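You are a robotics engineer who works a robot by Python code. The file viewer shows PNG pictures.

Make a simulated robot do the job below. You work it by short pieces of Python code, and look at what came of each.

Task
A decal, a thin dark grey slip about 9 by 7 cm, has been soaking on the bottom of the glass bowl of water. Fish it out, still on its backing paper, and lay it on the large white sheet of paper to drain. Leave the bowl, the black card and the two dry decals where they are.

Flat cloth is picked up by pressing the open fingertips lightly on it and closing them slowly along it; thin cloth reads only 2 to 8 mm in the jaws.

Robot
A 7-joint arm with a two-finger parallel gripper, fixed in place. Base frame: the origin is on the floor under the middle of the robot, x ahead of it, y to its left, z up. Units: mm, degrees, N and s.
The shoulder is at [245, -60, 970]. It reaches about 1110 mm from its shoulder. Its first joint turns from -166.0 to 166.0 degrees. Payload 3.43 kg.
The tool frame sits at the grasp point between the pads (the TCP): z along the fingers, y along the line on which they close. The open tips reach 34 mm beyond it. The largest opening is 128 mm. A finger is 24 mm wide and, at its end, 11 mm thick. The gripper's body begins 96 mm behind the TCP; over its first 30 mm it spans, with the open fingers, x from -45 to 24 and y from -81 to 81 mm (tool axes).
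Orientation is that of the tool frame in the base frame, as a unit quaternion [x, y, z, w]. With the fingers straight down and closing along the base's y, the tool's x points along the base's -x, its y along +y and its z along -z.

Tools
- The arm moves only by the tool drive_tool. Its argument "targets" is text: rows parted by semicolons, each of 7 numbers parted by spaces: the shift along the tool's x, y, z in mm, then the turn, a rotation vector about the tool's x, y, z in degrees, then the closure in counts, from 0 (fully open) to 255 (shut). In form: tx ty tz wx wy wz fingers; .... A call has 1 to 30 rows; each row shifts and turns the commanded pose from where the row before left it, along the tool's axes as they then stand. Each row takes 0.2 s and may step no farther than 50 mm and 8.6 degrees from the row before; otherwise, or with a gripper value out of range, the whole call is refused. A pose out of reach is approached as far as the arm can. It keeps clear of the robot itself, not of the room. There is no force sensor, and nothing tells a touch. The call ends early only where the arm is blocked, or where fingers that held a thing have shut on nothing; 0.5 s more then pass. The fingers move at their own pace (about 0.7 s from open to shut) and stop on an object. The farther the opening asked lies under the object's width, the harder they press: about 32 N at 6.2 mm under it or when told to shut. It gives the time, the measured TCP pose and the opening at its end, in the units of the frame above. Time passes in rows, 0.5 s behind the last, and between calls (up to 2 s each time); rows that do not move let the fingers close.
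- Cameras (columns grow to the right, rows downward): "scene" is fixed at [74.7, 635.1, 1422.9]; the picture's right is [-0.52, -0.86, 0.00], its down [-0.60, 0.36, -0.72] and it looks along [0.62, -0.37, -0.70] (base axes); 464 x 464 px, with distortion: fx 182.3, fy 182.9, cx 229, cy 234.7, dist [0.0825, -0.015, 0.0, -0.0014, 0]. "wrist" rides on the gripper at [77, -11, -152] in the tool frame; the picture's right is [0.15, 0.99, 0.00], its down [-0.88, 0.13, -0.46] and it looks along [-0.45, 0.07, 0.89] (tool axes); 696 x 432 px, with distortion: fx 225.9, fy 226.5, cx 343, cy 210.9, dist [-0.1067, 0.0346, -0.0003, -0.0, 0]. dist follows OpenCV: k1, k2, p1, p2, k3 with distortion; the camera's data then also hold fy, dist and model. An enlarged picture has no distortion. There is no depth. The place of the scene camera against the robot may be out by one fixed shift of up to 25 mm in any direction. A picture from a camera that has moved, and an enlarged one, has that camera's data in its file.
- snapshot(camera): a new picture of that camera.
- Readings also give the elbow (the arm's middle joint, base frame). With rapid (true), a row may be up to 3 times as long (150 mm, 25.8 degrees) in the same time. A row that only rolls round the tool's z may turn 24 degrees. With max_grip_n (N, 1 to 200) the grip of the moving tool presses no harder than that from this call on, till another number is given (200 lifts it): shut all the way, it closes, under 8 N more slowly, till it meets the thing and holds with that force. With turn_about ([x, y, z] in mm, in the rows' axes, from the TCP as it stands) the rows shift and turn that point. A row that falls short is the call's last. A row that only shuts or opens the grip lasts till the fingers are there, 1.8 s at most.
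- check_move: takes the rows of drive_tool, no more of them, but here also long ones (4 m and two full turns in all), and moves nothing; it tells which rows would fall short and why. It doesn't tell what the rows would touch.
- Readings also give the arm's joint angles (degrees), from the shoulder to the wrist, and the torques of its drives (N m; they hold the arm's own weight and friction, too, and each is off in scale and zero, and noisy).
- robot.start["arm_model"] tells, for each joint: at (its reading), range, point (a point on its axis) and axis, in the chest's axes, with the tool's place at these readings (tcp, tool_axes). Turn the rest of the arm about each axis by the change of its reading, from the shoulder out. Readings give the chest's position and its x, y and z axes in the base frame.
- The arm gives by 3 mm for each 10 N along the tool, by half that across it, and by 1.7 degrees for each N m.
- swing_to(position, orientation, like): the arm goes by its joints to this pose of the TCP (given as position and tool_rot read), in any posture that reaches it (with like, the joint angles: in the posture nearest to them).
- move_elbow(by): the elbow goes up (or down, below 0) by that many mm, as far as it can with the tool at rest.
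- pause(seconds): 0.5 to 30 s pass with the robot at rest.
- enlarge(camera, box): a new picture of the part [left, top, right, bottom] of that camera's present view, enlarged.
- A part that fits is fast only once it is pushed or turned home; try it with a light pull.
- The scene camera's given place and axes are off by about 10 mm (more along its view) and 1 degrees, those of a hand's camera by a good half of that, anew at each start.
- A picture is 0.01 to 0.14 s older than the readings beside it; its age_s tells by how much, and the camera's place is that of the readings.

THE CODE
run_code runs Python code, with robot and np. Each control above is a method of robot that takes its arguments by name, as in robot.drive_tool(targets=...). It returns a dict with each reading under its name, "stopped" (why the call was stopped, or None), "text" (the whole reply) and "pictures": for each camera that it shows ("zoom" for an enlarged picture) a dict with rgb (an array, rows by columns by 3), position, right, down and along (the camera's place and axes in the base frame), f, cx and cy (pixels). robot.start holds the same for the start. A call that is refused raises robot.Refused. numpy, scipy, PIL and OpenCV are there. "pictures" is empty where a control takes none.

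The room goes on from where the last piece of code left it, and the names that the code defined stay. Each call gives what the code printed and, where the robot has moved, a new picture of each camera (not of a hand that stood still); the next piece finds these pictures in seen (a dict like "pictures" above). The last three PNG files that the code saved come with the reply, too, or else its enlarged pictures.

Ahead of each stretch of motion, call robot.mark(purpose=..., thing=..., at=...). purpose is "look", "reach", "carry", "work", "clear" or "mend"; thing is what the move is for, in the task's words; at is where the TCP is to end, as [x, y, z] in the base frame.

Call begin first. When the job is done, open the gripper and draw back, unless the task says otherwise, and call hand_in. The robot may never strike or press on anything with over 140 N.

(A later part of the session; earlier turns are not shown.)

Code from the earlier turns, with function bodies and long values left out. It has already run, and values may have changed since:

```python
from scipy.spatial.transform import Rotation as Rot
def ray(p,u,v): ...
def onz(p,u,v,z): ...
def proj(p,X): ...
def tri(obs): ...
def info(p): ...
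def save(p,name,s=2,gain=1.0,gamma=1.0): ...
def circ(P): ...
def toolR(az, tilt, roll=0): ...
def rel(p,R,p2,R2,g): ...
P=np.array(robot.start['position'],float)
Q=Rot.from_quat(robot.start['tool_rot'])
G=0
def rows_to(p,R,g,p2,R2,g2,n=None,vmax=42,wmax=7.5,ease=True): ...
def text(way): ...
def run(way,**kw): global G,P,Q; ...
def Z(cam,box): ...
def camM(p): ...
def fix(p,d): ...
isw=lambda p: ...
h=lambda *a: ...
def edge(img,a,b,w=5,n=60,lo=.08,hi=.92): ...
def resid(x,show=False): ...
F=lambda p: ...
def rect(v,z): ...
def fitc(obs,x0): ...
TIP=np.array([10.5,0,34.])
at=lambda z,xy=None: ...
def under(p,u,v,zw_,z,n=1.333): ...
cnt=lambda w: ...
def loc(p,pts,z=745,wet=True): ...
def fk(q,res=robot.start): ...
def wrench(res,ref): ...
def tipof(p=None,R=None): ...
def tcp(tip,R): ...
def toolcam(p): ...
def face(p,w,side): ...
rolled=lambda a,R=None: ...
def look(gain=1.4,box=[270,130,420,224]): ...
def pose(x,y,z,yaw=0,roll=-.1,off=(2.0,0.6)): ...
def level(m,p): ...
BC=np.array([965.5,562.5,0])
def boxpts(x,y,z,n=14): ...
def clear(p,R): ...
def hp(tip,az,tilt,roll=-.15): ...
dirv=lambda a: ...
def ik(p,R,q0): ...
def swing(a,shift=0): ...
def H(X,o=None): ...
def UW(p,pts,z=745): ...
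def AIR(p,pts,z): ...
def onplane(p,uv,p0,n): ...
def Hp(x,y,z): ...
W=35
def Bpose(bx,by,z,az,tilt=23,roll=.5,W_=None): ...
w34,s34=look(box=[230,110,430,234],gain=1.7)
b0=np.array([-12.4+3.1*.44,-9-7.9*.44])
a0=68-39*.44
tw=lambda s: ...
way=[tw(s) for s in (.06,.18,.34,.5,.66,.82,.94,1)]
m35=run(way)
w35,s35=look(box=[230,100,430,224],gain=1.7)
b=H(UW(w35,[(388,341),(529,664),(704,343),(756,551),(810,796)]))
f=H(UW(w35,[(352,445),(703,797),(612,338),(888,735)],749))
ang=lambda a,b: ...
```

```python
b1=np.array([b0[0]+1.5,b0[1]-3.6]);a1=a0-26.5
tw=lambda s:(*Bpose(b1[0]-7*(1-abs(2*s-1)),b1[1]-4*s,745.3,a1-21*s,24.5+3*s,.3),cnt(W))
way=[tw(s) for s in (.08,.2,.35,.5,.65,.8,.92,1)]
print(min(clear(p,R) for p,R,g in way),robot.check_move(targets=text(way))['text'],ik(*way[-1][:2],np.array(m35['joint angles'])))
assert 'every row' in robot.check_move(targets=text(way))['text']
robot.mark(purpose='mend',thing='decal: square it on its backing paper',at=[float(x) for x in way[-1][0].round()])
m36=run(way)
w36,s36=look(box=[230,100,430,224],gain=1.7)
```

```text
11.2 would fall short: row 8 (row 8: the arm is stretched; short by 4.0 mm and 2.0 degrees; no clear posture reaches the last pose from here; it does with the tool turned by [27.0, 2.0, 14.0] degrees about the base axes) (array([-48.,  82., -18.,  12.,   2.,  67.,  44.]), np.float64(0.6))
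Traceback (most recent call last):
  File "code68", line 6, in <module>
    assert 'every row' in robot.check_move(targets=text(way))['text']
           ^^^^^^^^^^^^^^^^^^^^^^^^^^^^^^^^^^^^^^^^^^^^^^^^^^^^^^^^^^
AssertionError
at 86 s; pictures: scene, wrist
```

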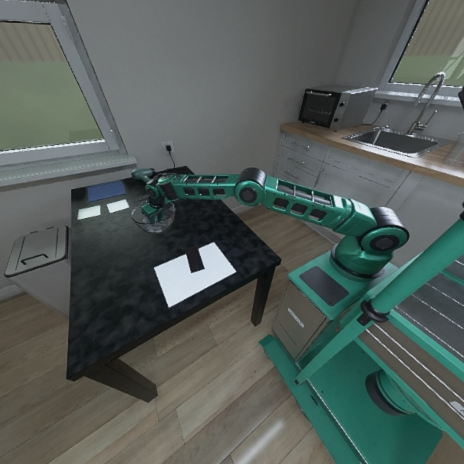

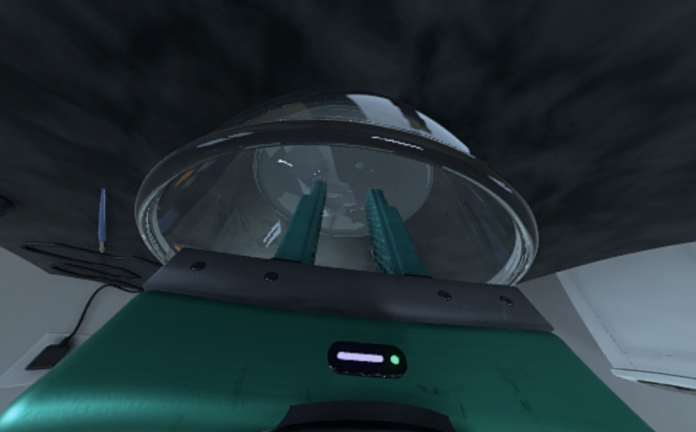

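```python
tw=lambda s:(*Bpose(b1[0]-6*(1-abs(2*s-1))-2*s,b1[1]-3.5*s,745.3,a1-19*s,24.5+4.5*s,.3),cnt(W))
way=[tw(s) for s in (.08,.2,.35,.5,.65,.8,.92,1)]
c=robot.check_move(targets=text(way))['text']
print(min(clear(p,R) for p,R,g in way),c,ik(*way[-1][:2],np.array(m35['joint angles'])))
assert 'every row' in c and min(clear(p,R) for p,R,g in way)>7
robot.mark(purpose='mend',thing='decal: square it on its backing paper',at=[float(x) for x in way[-1][0].round()])
m36=run(way)
w36,s36=look(box=[230,100,430,224],gain=1.7)
```

```text
8.6 every row is in reach (array([-50.,  76., -10.,  25.,  19.,  56.,  26.]), np.float64(0.0))
clock: 88.3
position: [967.1, 565.8, 782.2]
tool_rot: [-0.043, 0.968, 0.01, 0.248]
gripper_width: 36.3
joint angles: [-50.2, 75.9, -9.2, 24.9, 21.0, 56.1, 24.7]
joint torques: [-0.82, -38.53, -0.06, -6.34, -0.12, -0.84, 0.24]
elbow: [540.6, 281.9, 1043.9]
joints allow a turn about the tool's z of: [150.0, -230.0]
chest position: [258.2, -0.7, 966.5]
chest axes: [[0.9999, 0.0, -0.0136], [0.0, 1.0, 0.0001], [0.0136, -0.0001, 0.9999]]
cmd [969.1 567.2 780.1] err [-2.  -1.4  2.1] rot err [0.5  0.26 0.05]
at 88 s; pictures: scene, wrist, a.png, b.png
```

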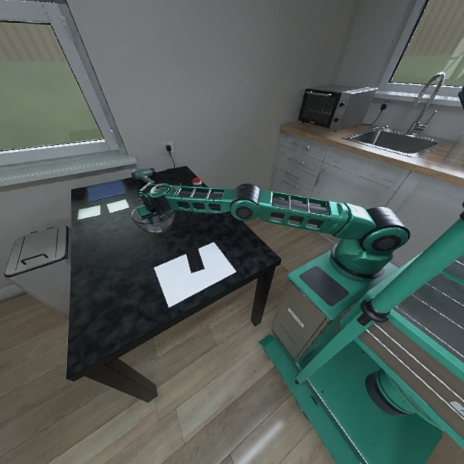

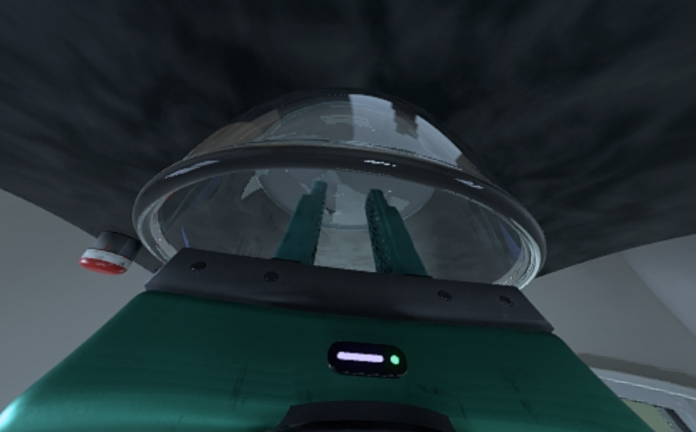

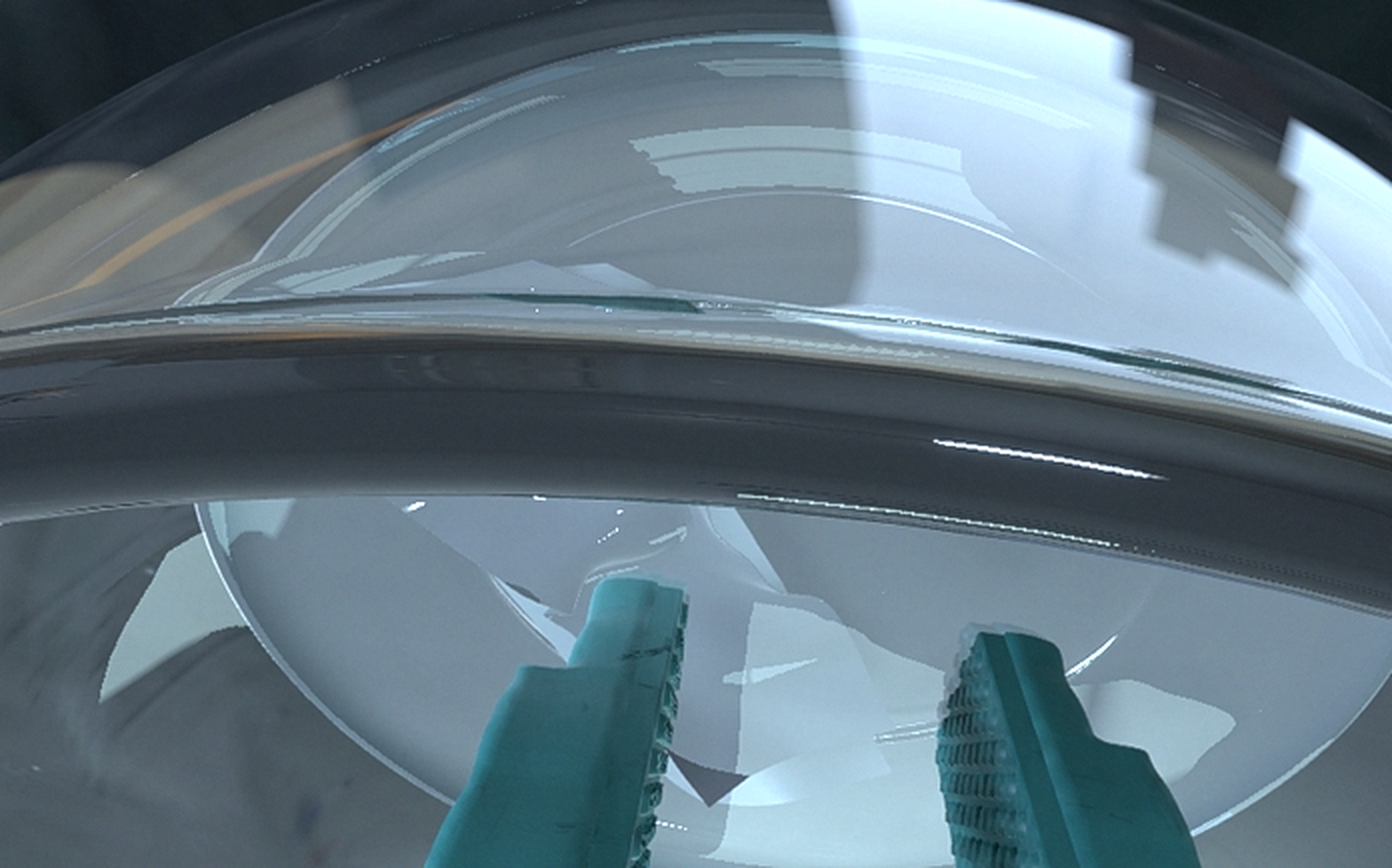

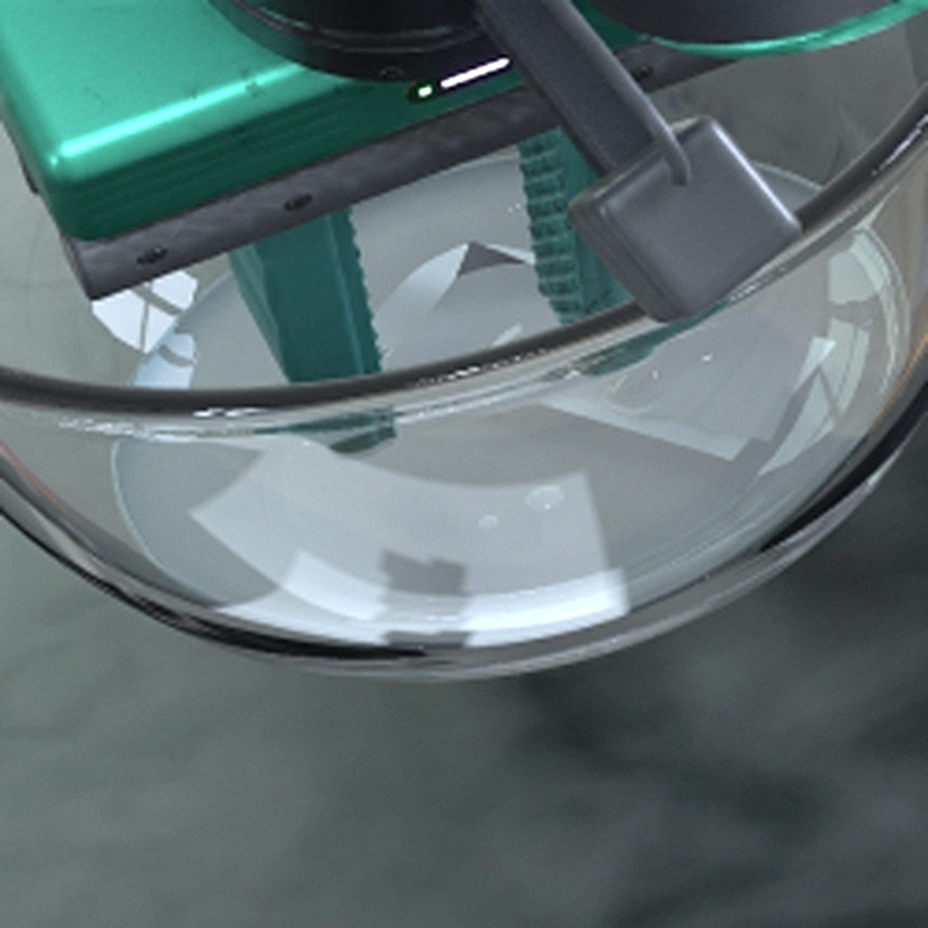

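```python
T2,R2=hp(Hp(-3,-19.5,776),40,23,-.1)
T1=P+[0,0,30]-6*dirv(40)
way=[(P+[0,0,z]-6*dirv(40)*max(0,z-14)/16,Q,G) for z in (2,7,14,23)]+rows_to(T1,Q,G,T2,R2,cnt(45),n=8)
c=robot.check_move(targets=text(way+[(T2-[0,0,35],R2,G)]))['text'];print(min(clear(p,R) for p,R,g in way),c)
assert 'every row' in c
robot.mark(purpose='reach',thing='decal with its backing paper, across its width',at=[float(x) for x in T2.round()])
m37=run(way)
w37,s37=look(box=[260,105,460,229],gain=1.7)
```

```text
10.3 every row is in reach
clock: 91.1
position: [975.4, 546.6, 810.1]
tool_rot: [-0.336, 0.921, 0.067, 0.187]
gripper_width: 44.1
joint angles: [-40.7, 67.8, -1.8, 35.2, -1.6, 53.4, 1.7]
joint torques: [0.08, -42.4, -0.08, -12.27, 0.08, -0.69, 0.22]
elbow: [575.7, 224.2, 1103.4]
joints allow a turn about the tool's z of: [200.0, -200.0]
chest position: [258.3, -0.6, 966.4]
chest axes: [[0.9999, 0.0, -0.0138], [0.0, 1.0, -0.0001], [0.0138, 0.0001, 0.9999]]
cmd [977.8 547.5 811.4] err [-2.4 -0.9 -1.3] rot err [ 0.    0.09 -0.07]
at 91 s; pictures: scene, wrist, a.png, b.png
```

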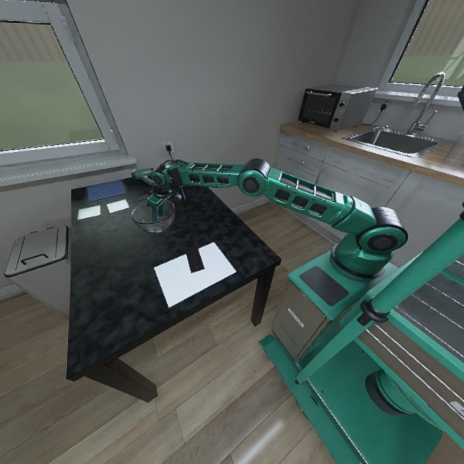

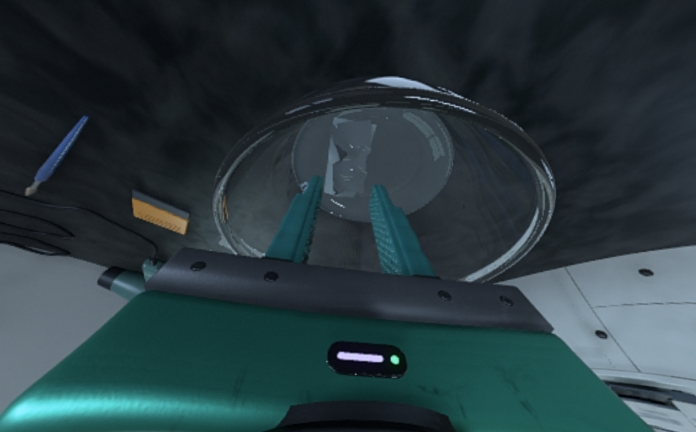

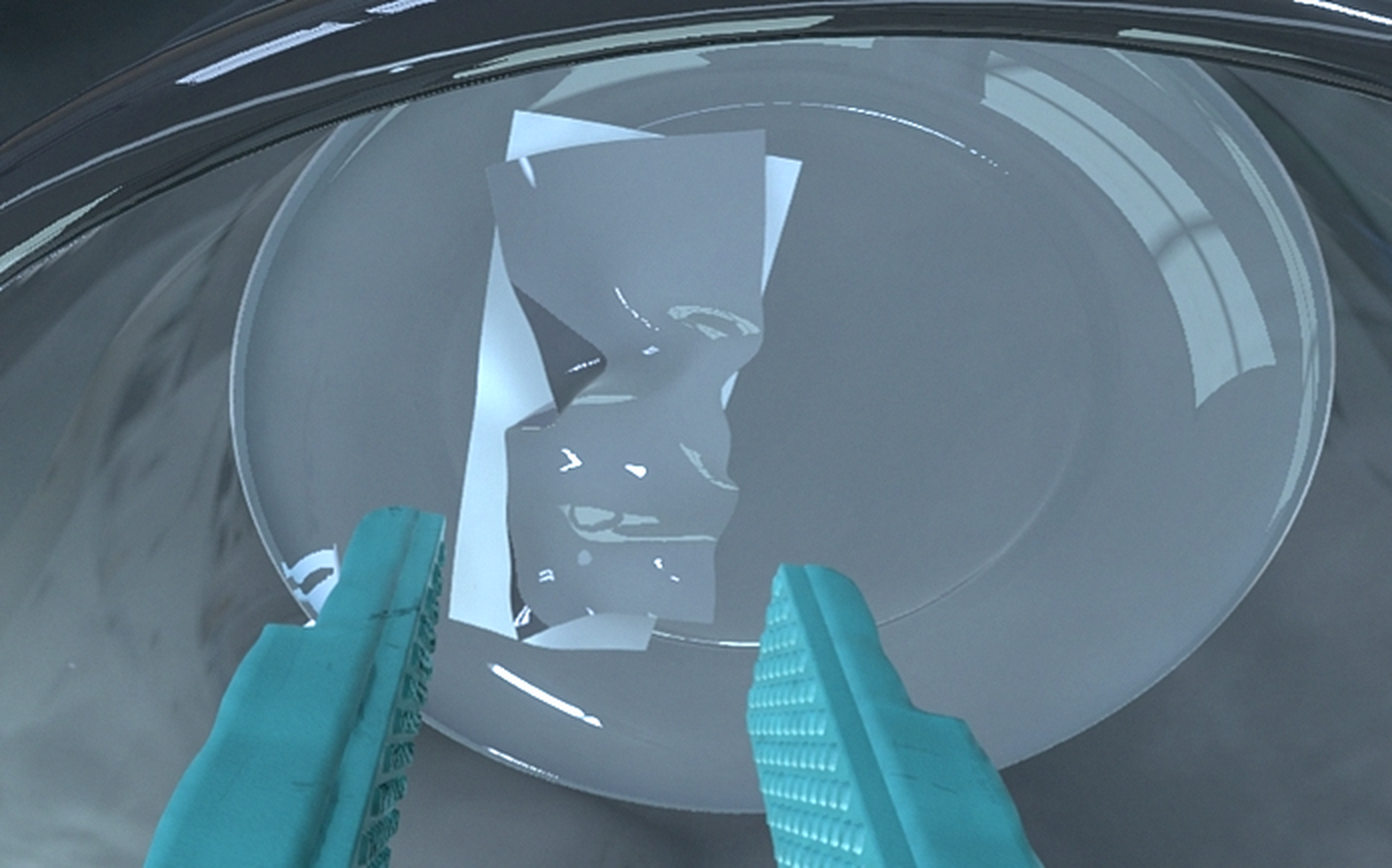

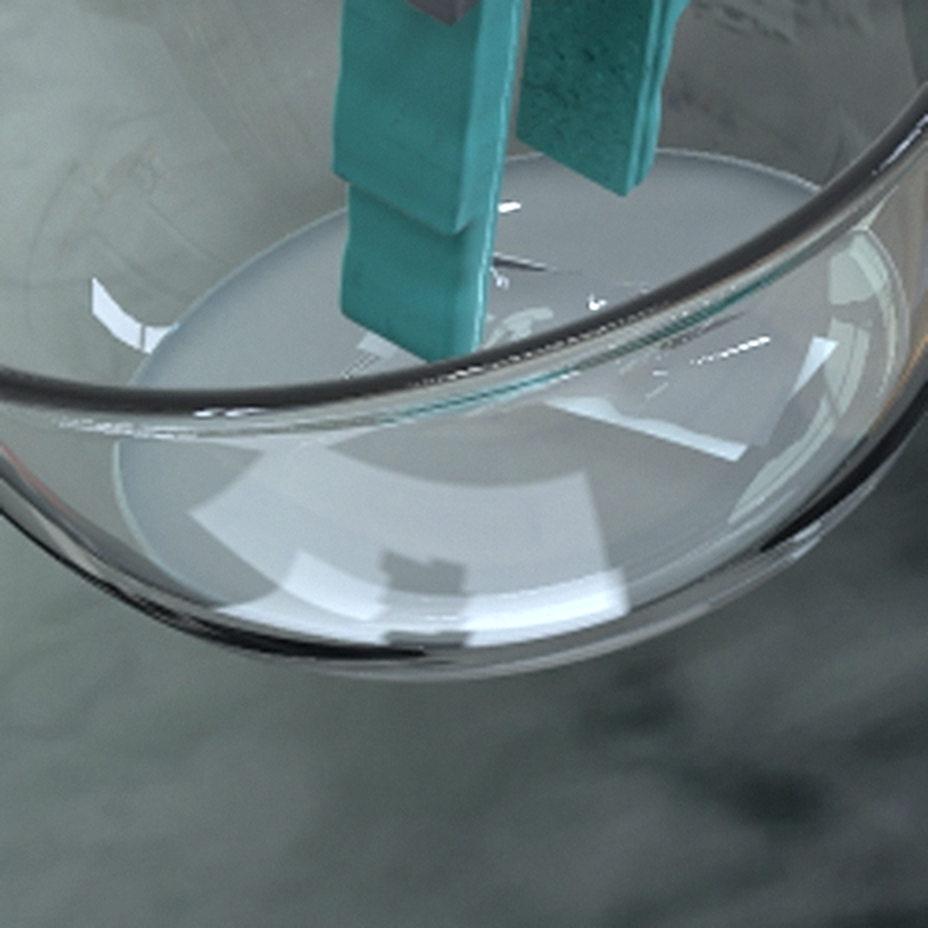

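```python
b=UW(w37,[(514,110),(803,162),(647,650),(449,617),(478,380),(735,385)]);print(H(b))
azb=np.degrees(np.arctan2(*(b[2]+b[3]-b[0]-b[1])[1::-1]));ctr=b[:4].mean(0);print(azb,H(ctr))
tz=(np.array(m37['position'])+Rot.from_quat(m37['tool_rot']).apply(TIP))
t=AIR(w37,[(446,517),(779,564)],tz[2]);azt=np.degrees(np.arctan2(*(t[1]-t[0])[1::-1]))-90;print(H(t),azt)
d=ctr-t.mean(0);d[2]=0;print(d, 'left edge from bowl centre',(b[4]-BC)@dirv(azb+90),(b[5]-BC)@dirv(azb+90))
AZ2=40+np.clip(azb-azt,-4,4);assert np.linalg.norm(d)<8
gc3=tipof()+d-1.5*dirv(AZ2)+1.0*dirv(AZ2+90)
T1,R1=hp(np.r_[gc3[:2],767],AZ2,22,-.1);T2,R2=hp(np.r_[gc3[:2],743],AZ2,22,-.1)
way=rows_to(P,Q,G,T1,R1,G,n=3,ease=False)+[(np.r_[T2[:2],T2[2]+z],R2,G) for z in (17,11,6,3,1,0)]
c=robot.check_move(targets=text(way))['text'];print(min(clear(p,R) for p,R,g in way),c);assert 'every row' in c
robot.mark(purpose='reach',thing='decal with its backing paper, across its width',at=[float(x) for x in T2.round()])
m38=run(way)
w38,s38=look(box=[265,120,445,232],gain=1.6);print(level(m38,w38))
```

```text
[[-53.5 -21.4 745. ]
 [-41.3  12.2 745. ]
 [ 39.3 -20.  745. ]
 [ 27.5 -50.8 745. ]
 [-16.5 -35.  745. ]
 [-10.3   0.3 745. ]]
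37.78632738536377 [[ -7. -20. 745.]]
[[-13.7 -37.3 774.7]
 [  0.5   4.6 774.7]] 39.95917344173316
[ 2.91546621 -2.27380345  0.        ] left edge from bowl centre -38.633592655276196 -3.42653661454929
12.7 every row is in reach
clock: 93.1
position: [977.1, 545.4, 781.4]
tool_rot: [-0.319, 0.928, 0.062, 0.18]
gripper_width: 43.8
joint angles: [-40.8, 70.5, -1.8, 33.3, -0.3, 53.8, 2.9]
joint torques: [-0.28, -34.88, 0.05, -8.58, -0.04, -0.73, 0.24]
elbow: [578.3, 231.8, 1080.3]
joints allow a turn about the tool's z of: [190.0, -200.0]
chest position: [258.1, -0.8, 966.5]
chest axes: [[0.9999, 0.0, -0.0134], [0.0, 1.0, 0.0002], [0.0134, -0.0002, 0.9999]]
cmd [979.3 545.6 778.5] err [-2.2 -0.2  2.9] rot err [-0.15  0.04 -0.07]
[21.7 21.1]
at 93 s; pictures: scene, wrist, a.png, b.png
```

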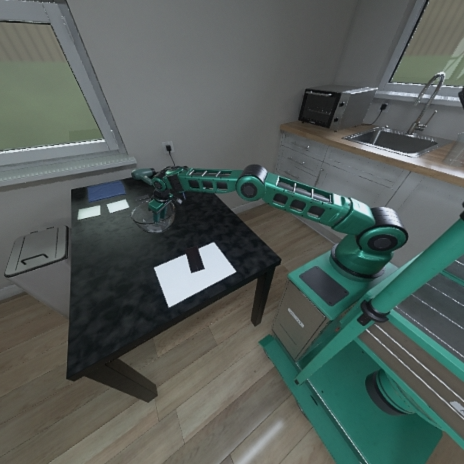

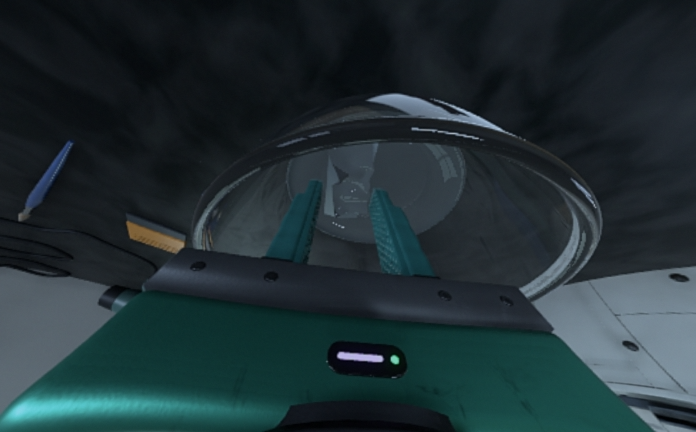

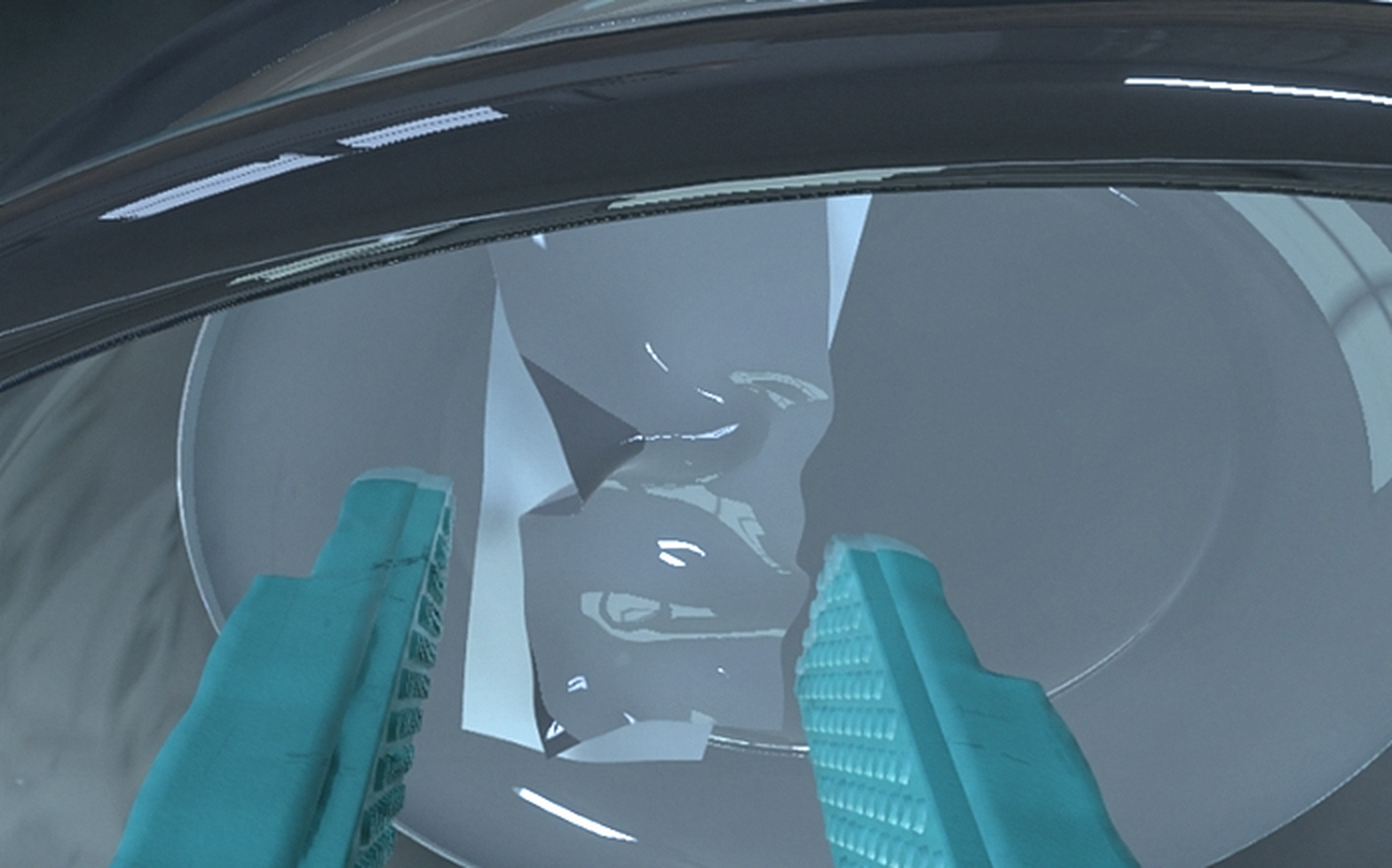

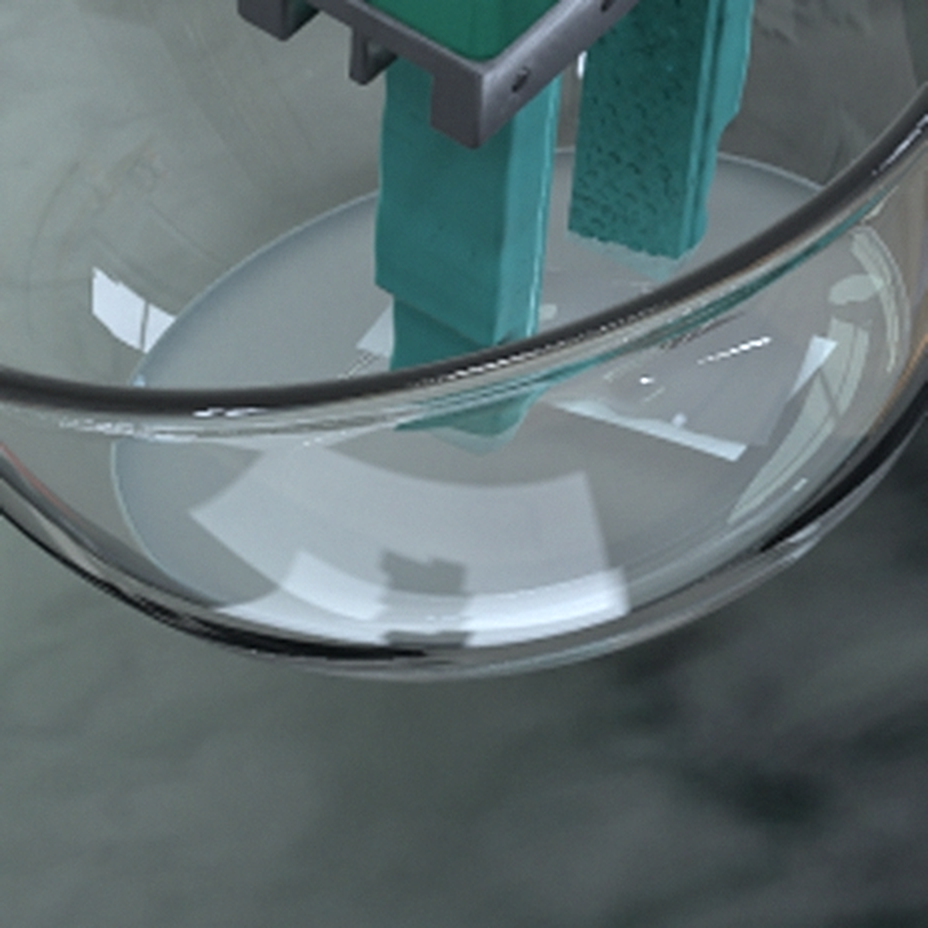

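```python
robot.mark(purpose='work',thing='decal with its backing paper: pinch both layers',at=[float(x) for x in P.round()])
way=[(P,Q,cnt(w)) for w in (40.5,37,33,29,25,21,17,13,13,13)]
m39=run(way)
w39,s39=look(box=[265,120,445,232],gain=1.7)
e=Z('wrist',[300,160,400,222]);save(e,'c.png',2,1.8)
```

```text
clock: 95.5
position: [978.3, 546.1, 781.7]
tool_rot: [-0.318, 0.93, 0.06, 0.175]
gripper_width: 26.2
joint angles: [-40.8, 71.4, -1.7, 31.1, -0.3, 55.6, 2.9]
joint torques: [-0.94, -42.25, -0.92, -12.08, 0.08, -0.7, 0.19]
elbow: [581.4, 231.7, 1075.3]
joints allow a turn about the tool's z of: [190.0, -190.0]
chest position: [258.4, -0.6, 966.4]
chest axes: [[0.9999, 0.0, -0.0138], [0.0, 1.0, 0.0], [0.0138, 0.0, 0.9999]]
stopped in row 5: the held thing left the tool; the commanded pose is now the measured one
cmd [979.3 545.6 778.5] err [-1.   0.5  3.2] rot err [-0.08  0.68  0.11]
at 96 s; pictures: scene, wrist, a.png, b.png, c.png
```

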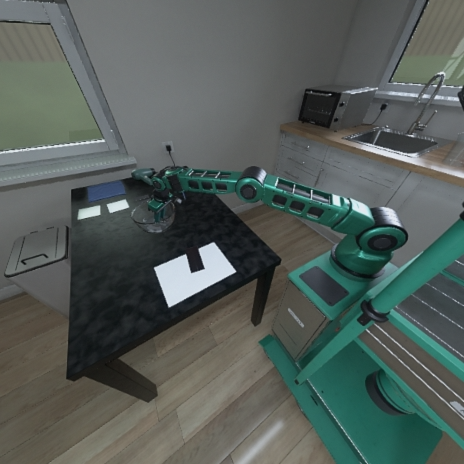

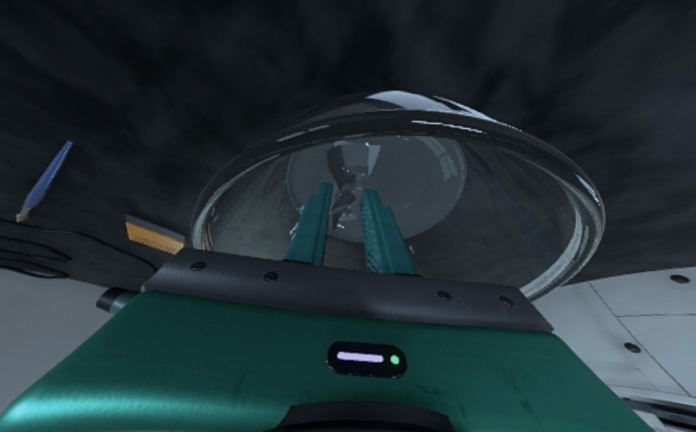

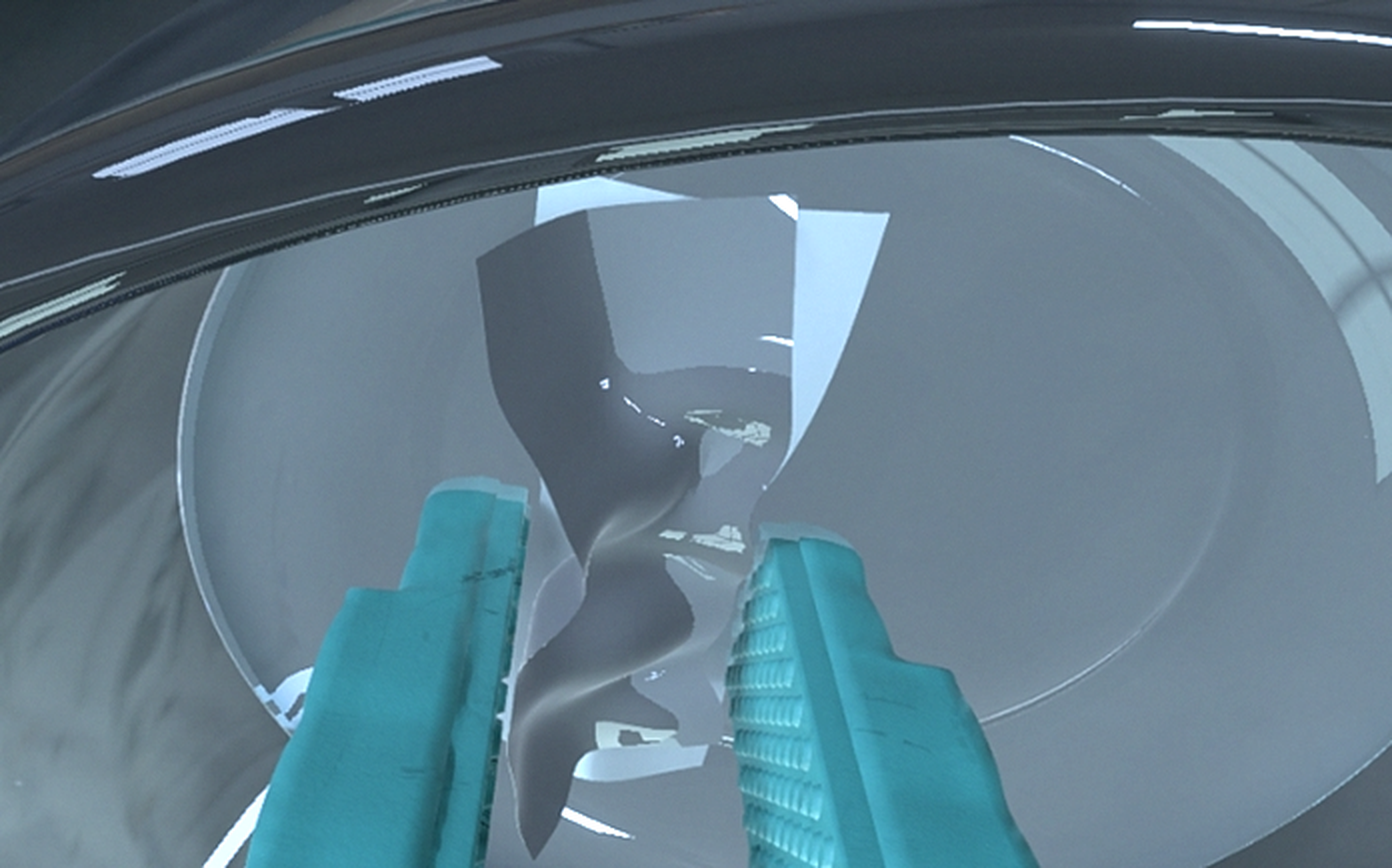

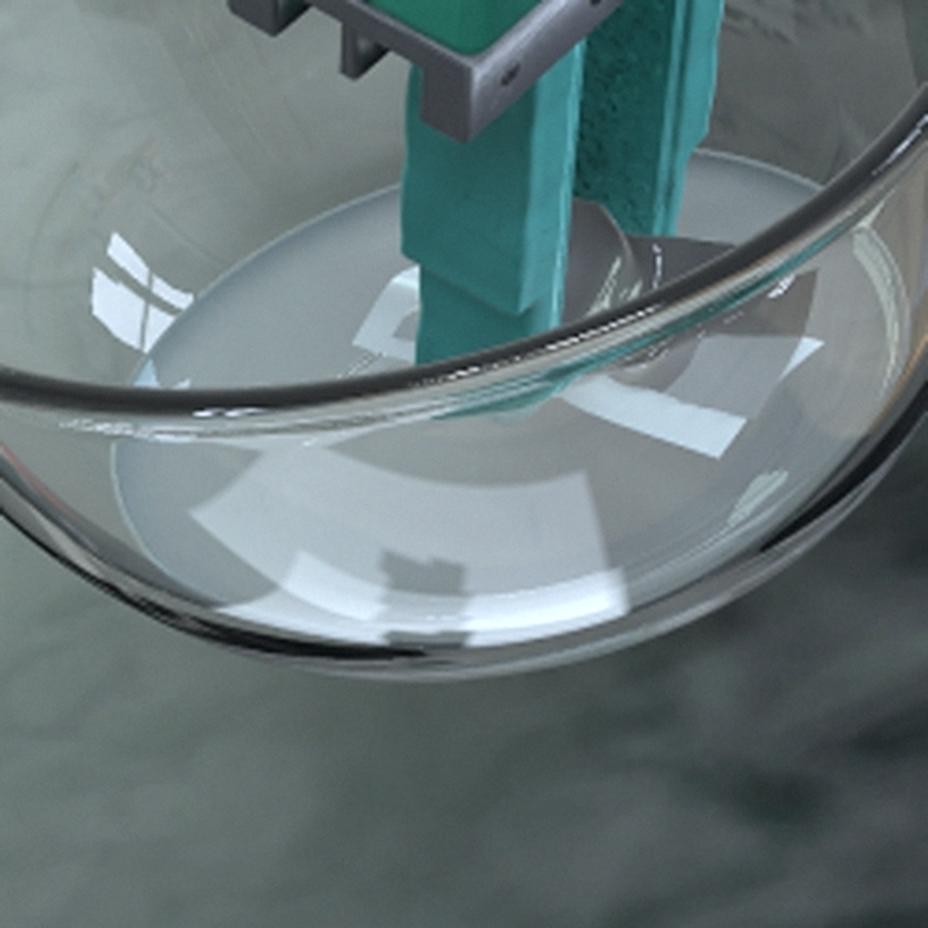

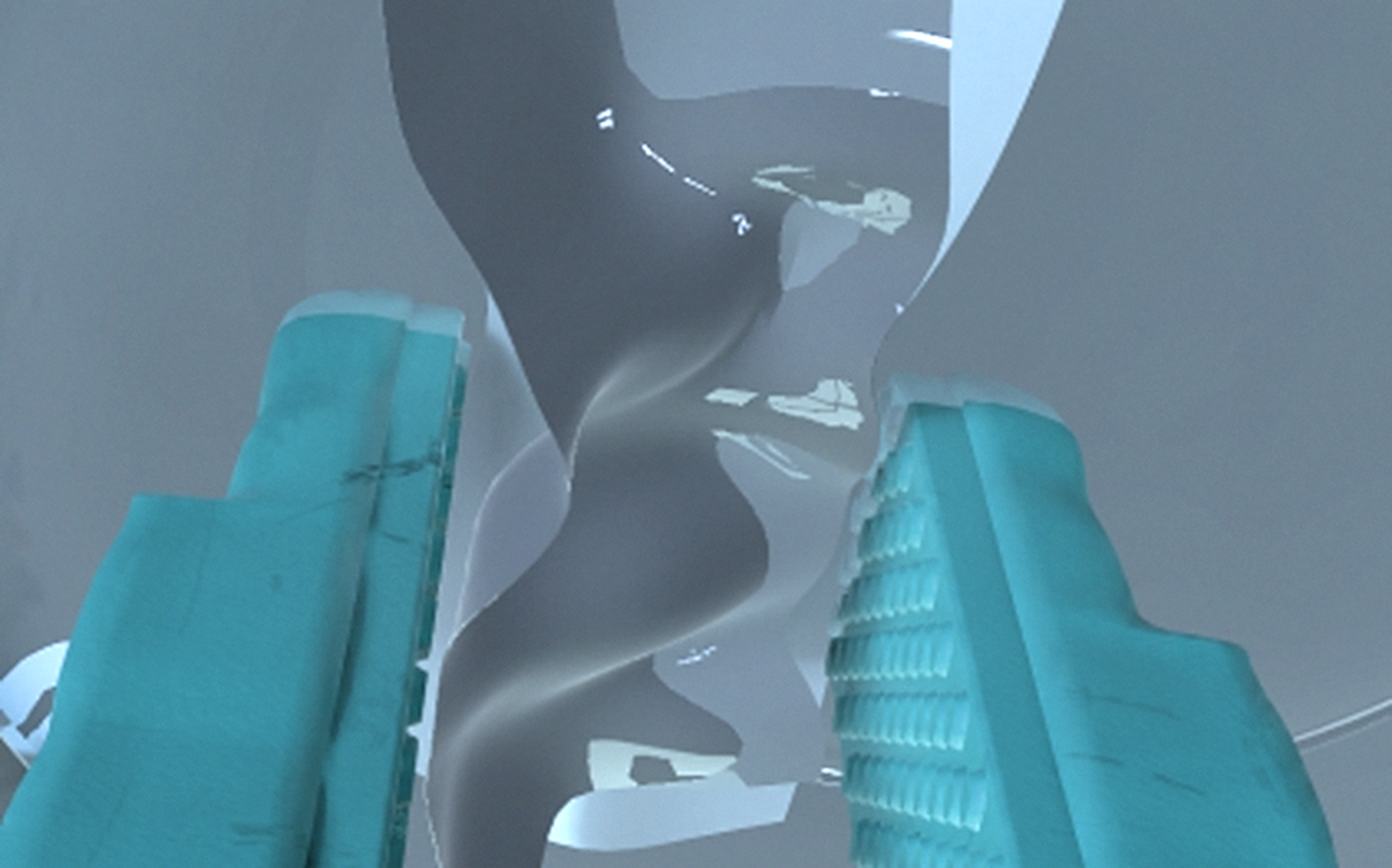

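```python
def resync(m):
    global P,Q,G
    P=np.array(m['position'],float)+[1.2,.8,0];Q=Rot.from_quat(m['tool_rot']);G=cnt(m['gripper_width'])
resync(m39)
T=P-[0,0,3]
way=[(P-[0,0,2],Q,cnt(26)),(T,Q,cnt(26))]+[(T,Q,cnt(w)) for w in (22,18,14,10,10,10)]
robot.mark(purpose='work',thing='decal with its backing paper: pinch both layers',at=[float(x) for x in T.round()])
m40=run(way)
if m40['stopped']: resync(m40)
w40,s40=look(box=[265,120,445,232],gain=1.7)
e=Z('wrist',[300,160,400,222]);save(e,'c.png',2,1.8)
```

```text
clock: 98.2
position: [978.6, 545.6, 781.6]
tool_rot: [-0.317, 0.93, 0.059, 0.175]
gripper_width: 9.5
joint angles: [-40.8, 71.4, -1.8, 31.2, -0.2, 55.5, 2.9]
joint torques: [-2.04, -37.57, 0.66, -9.38, -0.38, -0.47, 0.29]
elbow: [581.4, 231.7, 1075.3]
joints allow a turn about the tool's z of: [190.0, -190.0]
chest position: [258.2, -0.7, 966.5]
chest axes: [[0.9999, 0.0, -0.0136], [0.0, 1.0, 0.0001], [0.0136, -0.0001, 0.9999]]
cmd [979.5 546.9 778.7] err [-0.9 -1.3  2.9] rot err [0.13 0.03 0.09]
at 98 s; pictures: scene, wrist, a.png, b.png, c.png
```

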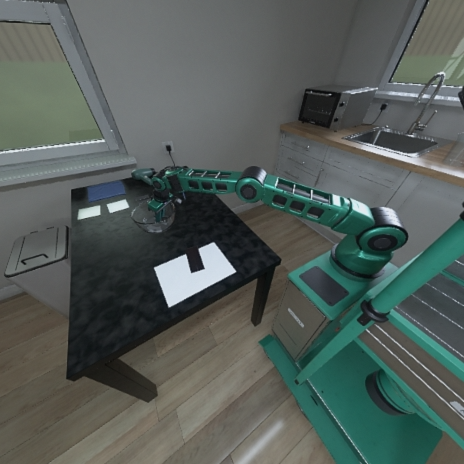

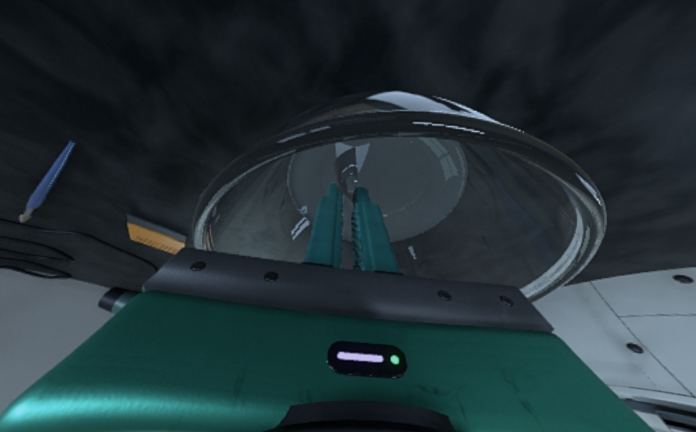

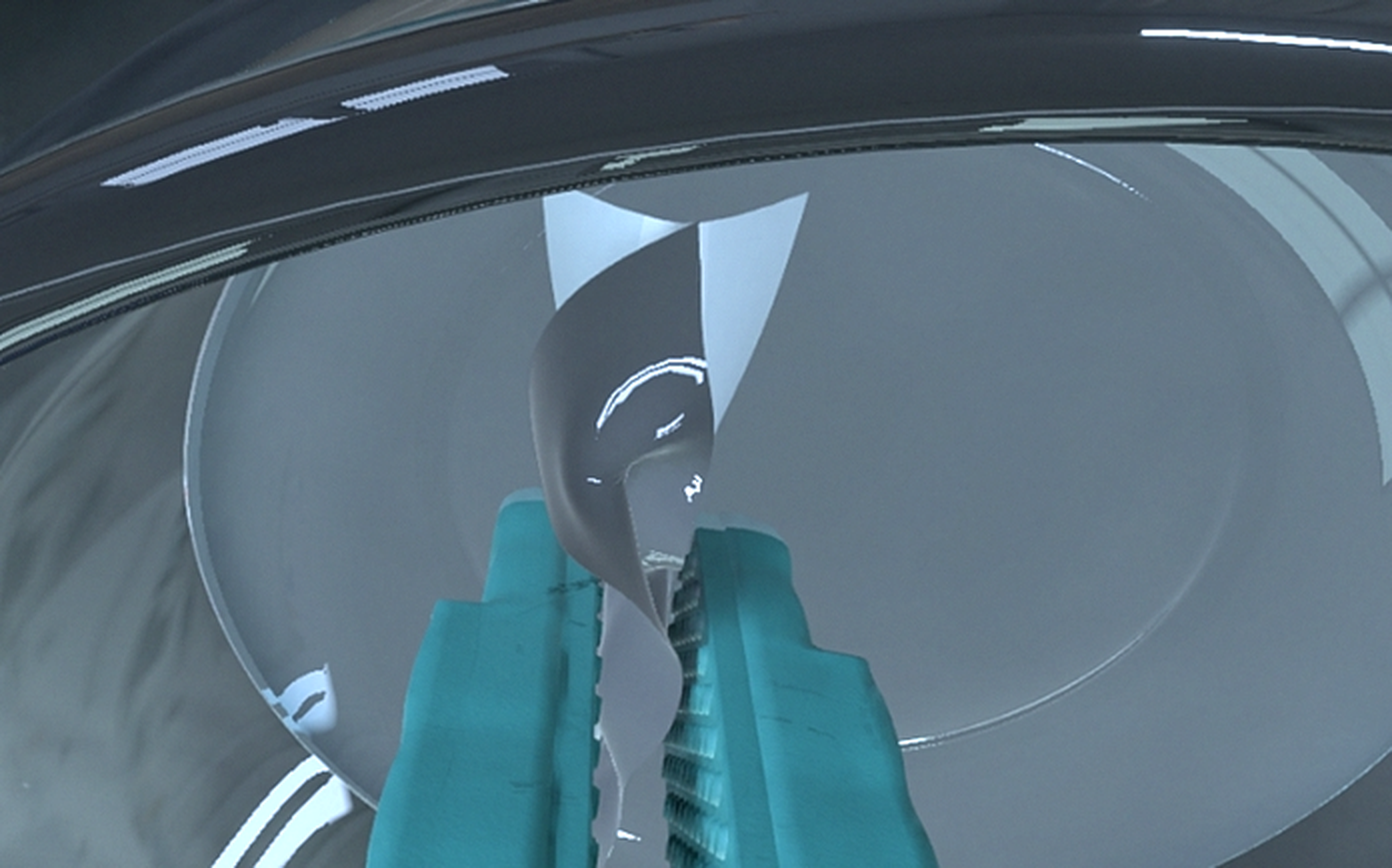

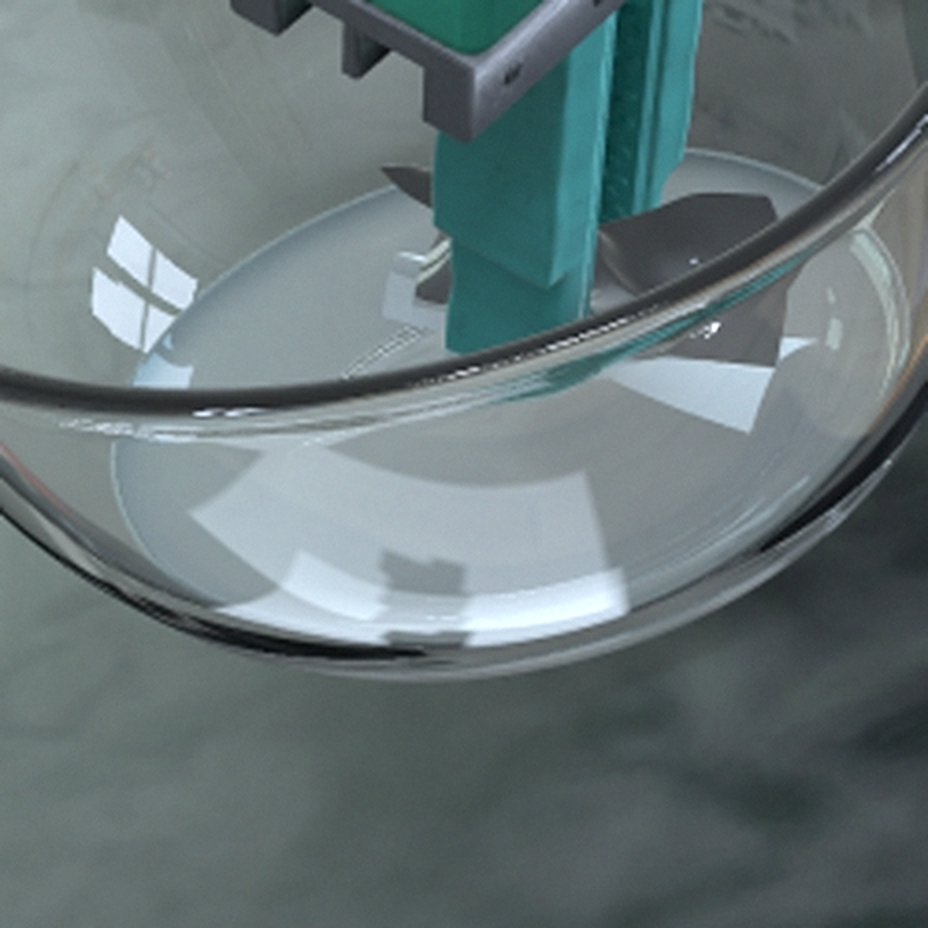

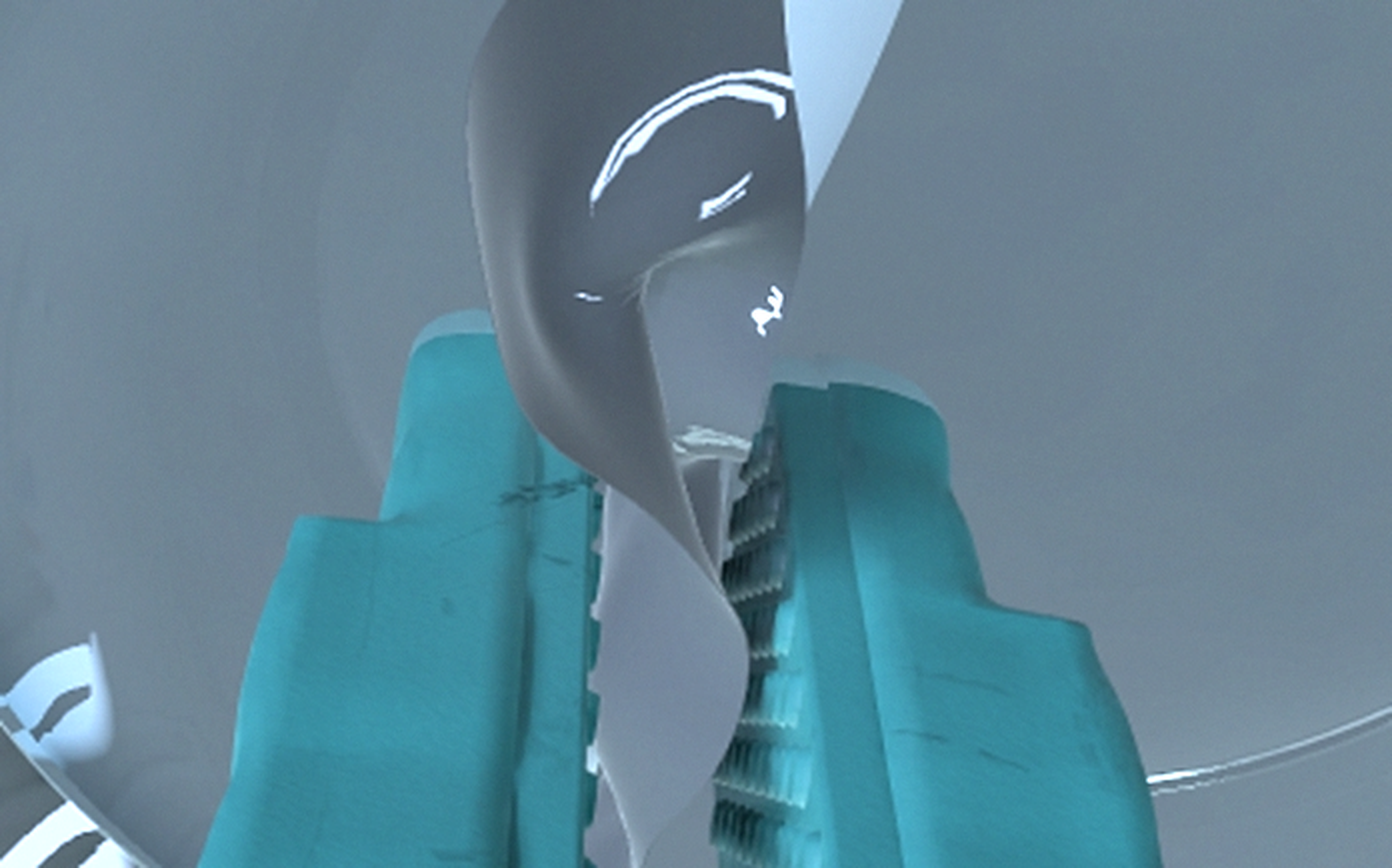

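```python
g=cnt(6)
way=[(P,Q,g)]*3+[(P+[0,0,z]+max(0,z-9)/26*(8*dirv(AZ2+90)-6*dirv(AZ2)),Q,g) for z in (1.5,3.5,6,9,13,18,24,29,33,35)]
robot.mark(purpose='carry',thing='decal on its backing paper',at=[float(x) for x in way[-1][0].round()])
m41=run(way)
if m41['stopped']: resync(m41)
w41,s41=look(box=[255,120,455,244],gain=1.7)
```

```text
clock: 101.7
position: [968.1, 547.3, 812.5]
tool_rot: [-0.317, 0.93, 0.059, 0.178]
gripper_width: 5.9
joint angles: [-41.6, 67.4, -2.0, 35.2, 0.3, 55.2, 3.2]
joint torques: [-0.21, -41.63, -0.24, -12.21, -0.04, -0.64, 0.18]
elbow: [573.2, 229.9, 1105.8]
joints allow a turn about the tool's z of: [200.0, -200.0]
chest position: [258.4, -0.6, 966.4]
chest axes: [[0.9999, 0.0, -0.0138], [0.0, 1.0, -0.0001], [0.0138, 0.0001, 0.9999]]
cmd [969.9 549.5 813.7] err [-1.8 -2.2 -1.2] rot err [ 0.24 -0.29  0.07]
at 102 s; pictures: scene, wrist, a.png, b.png
```

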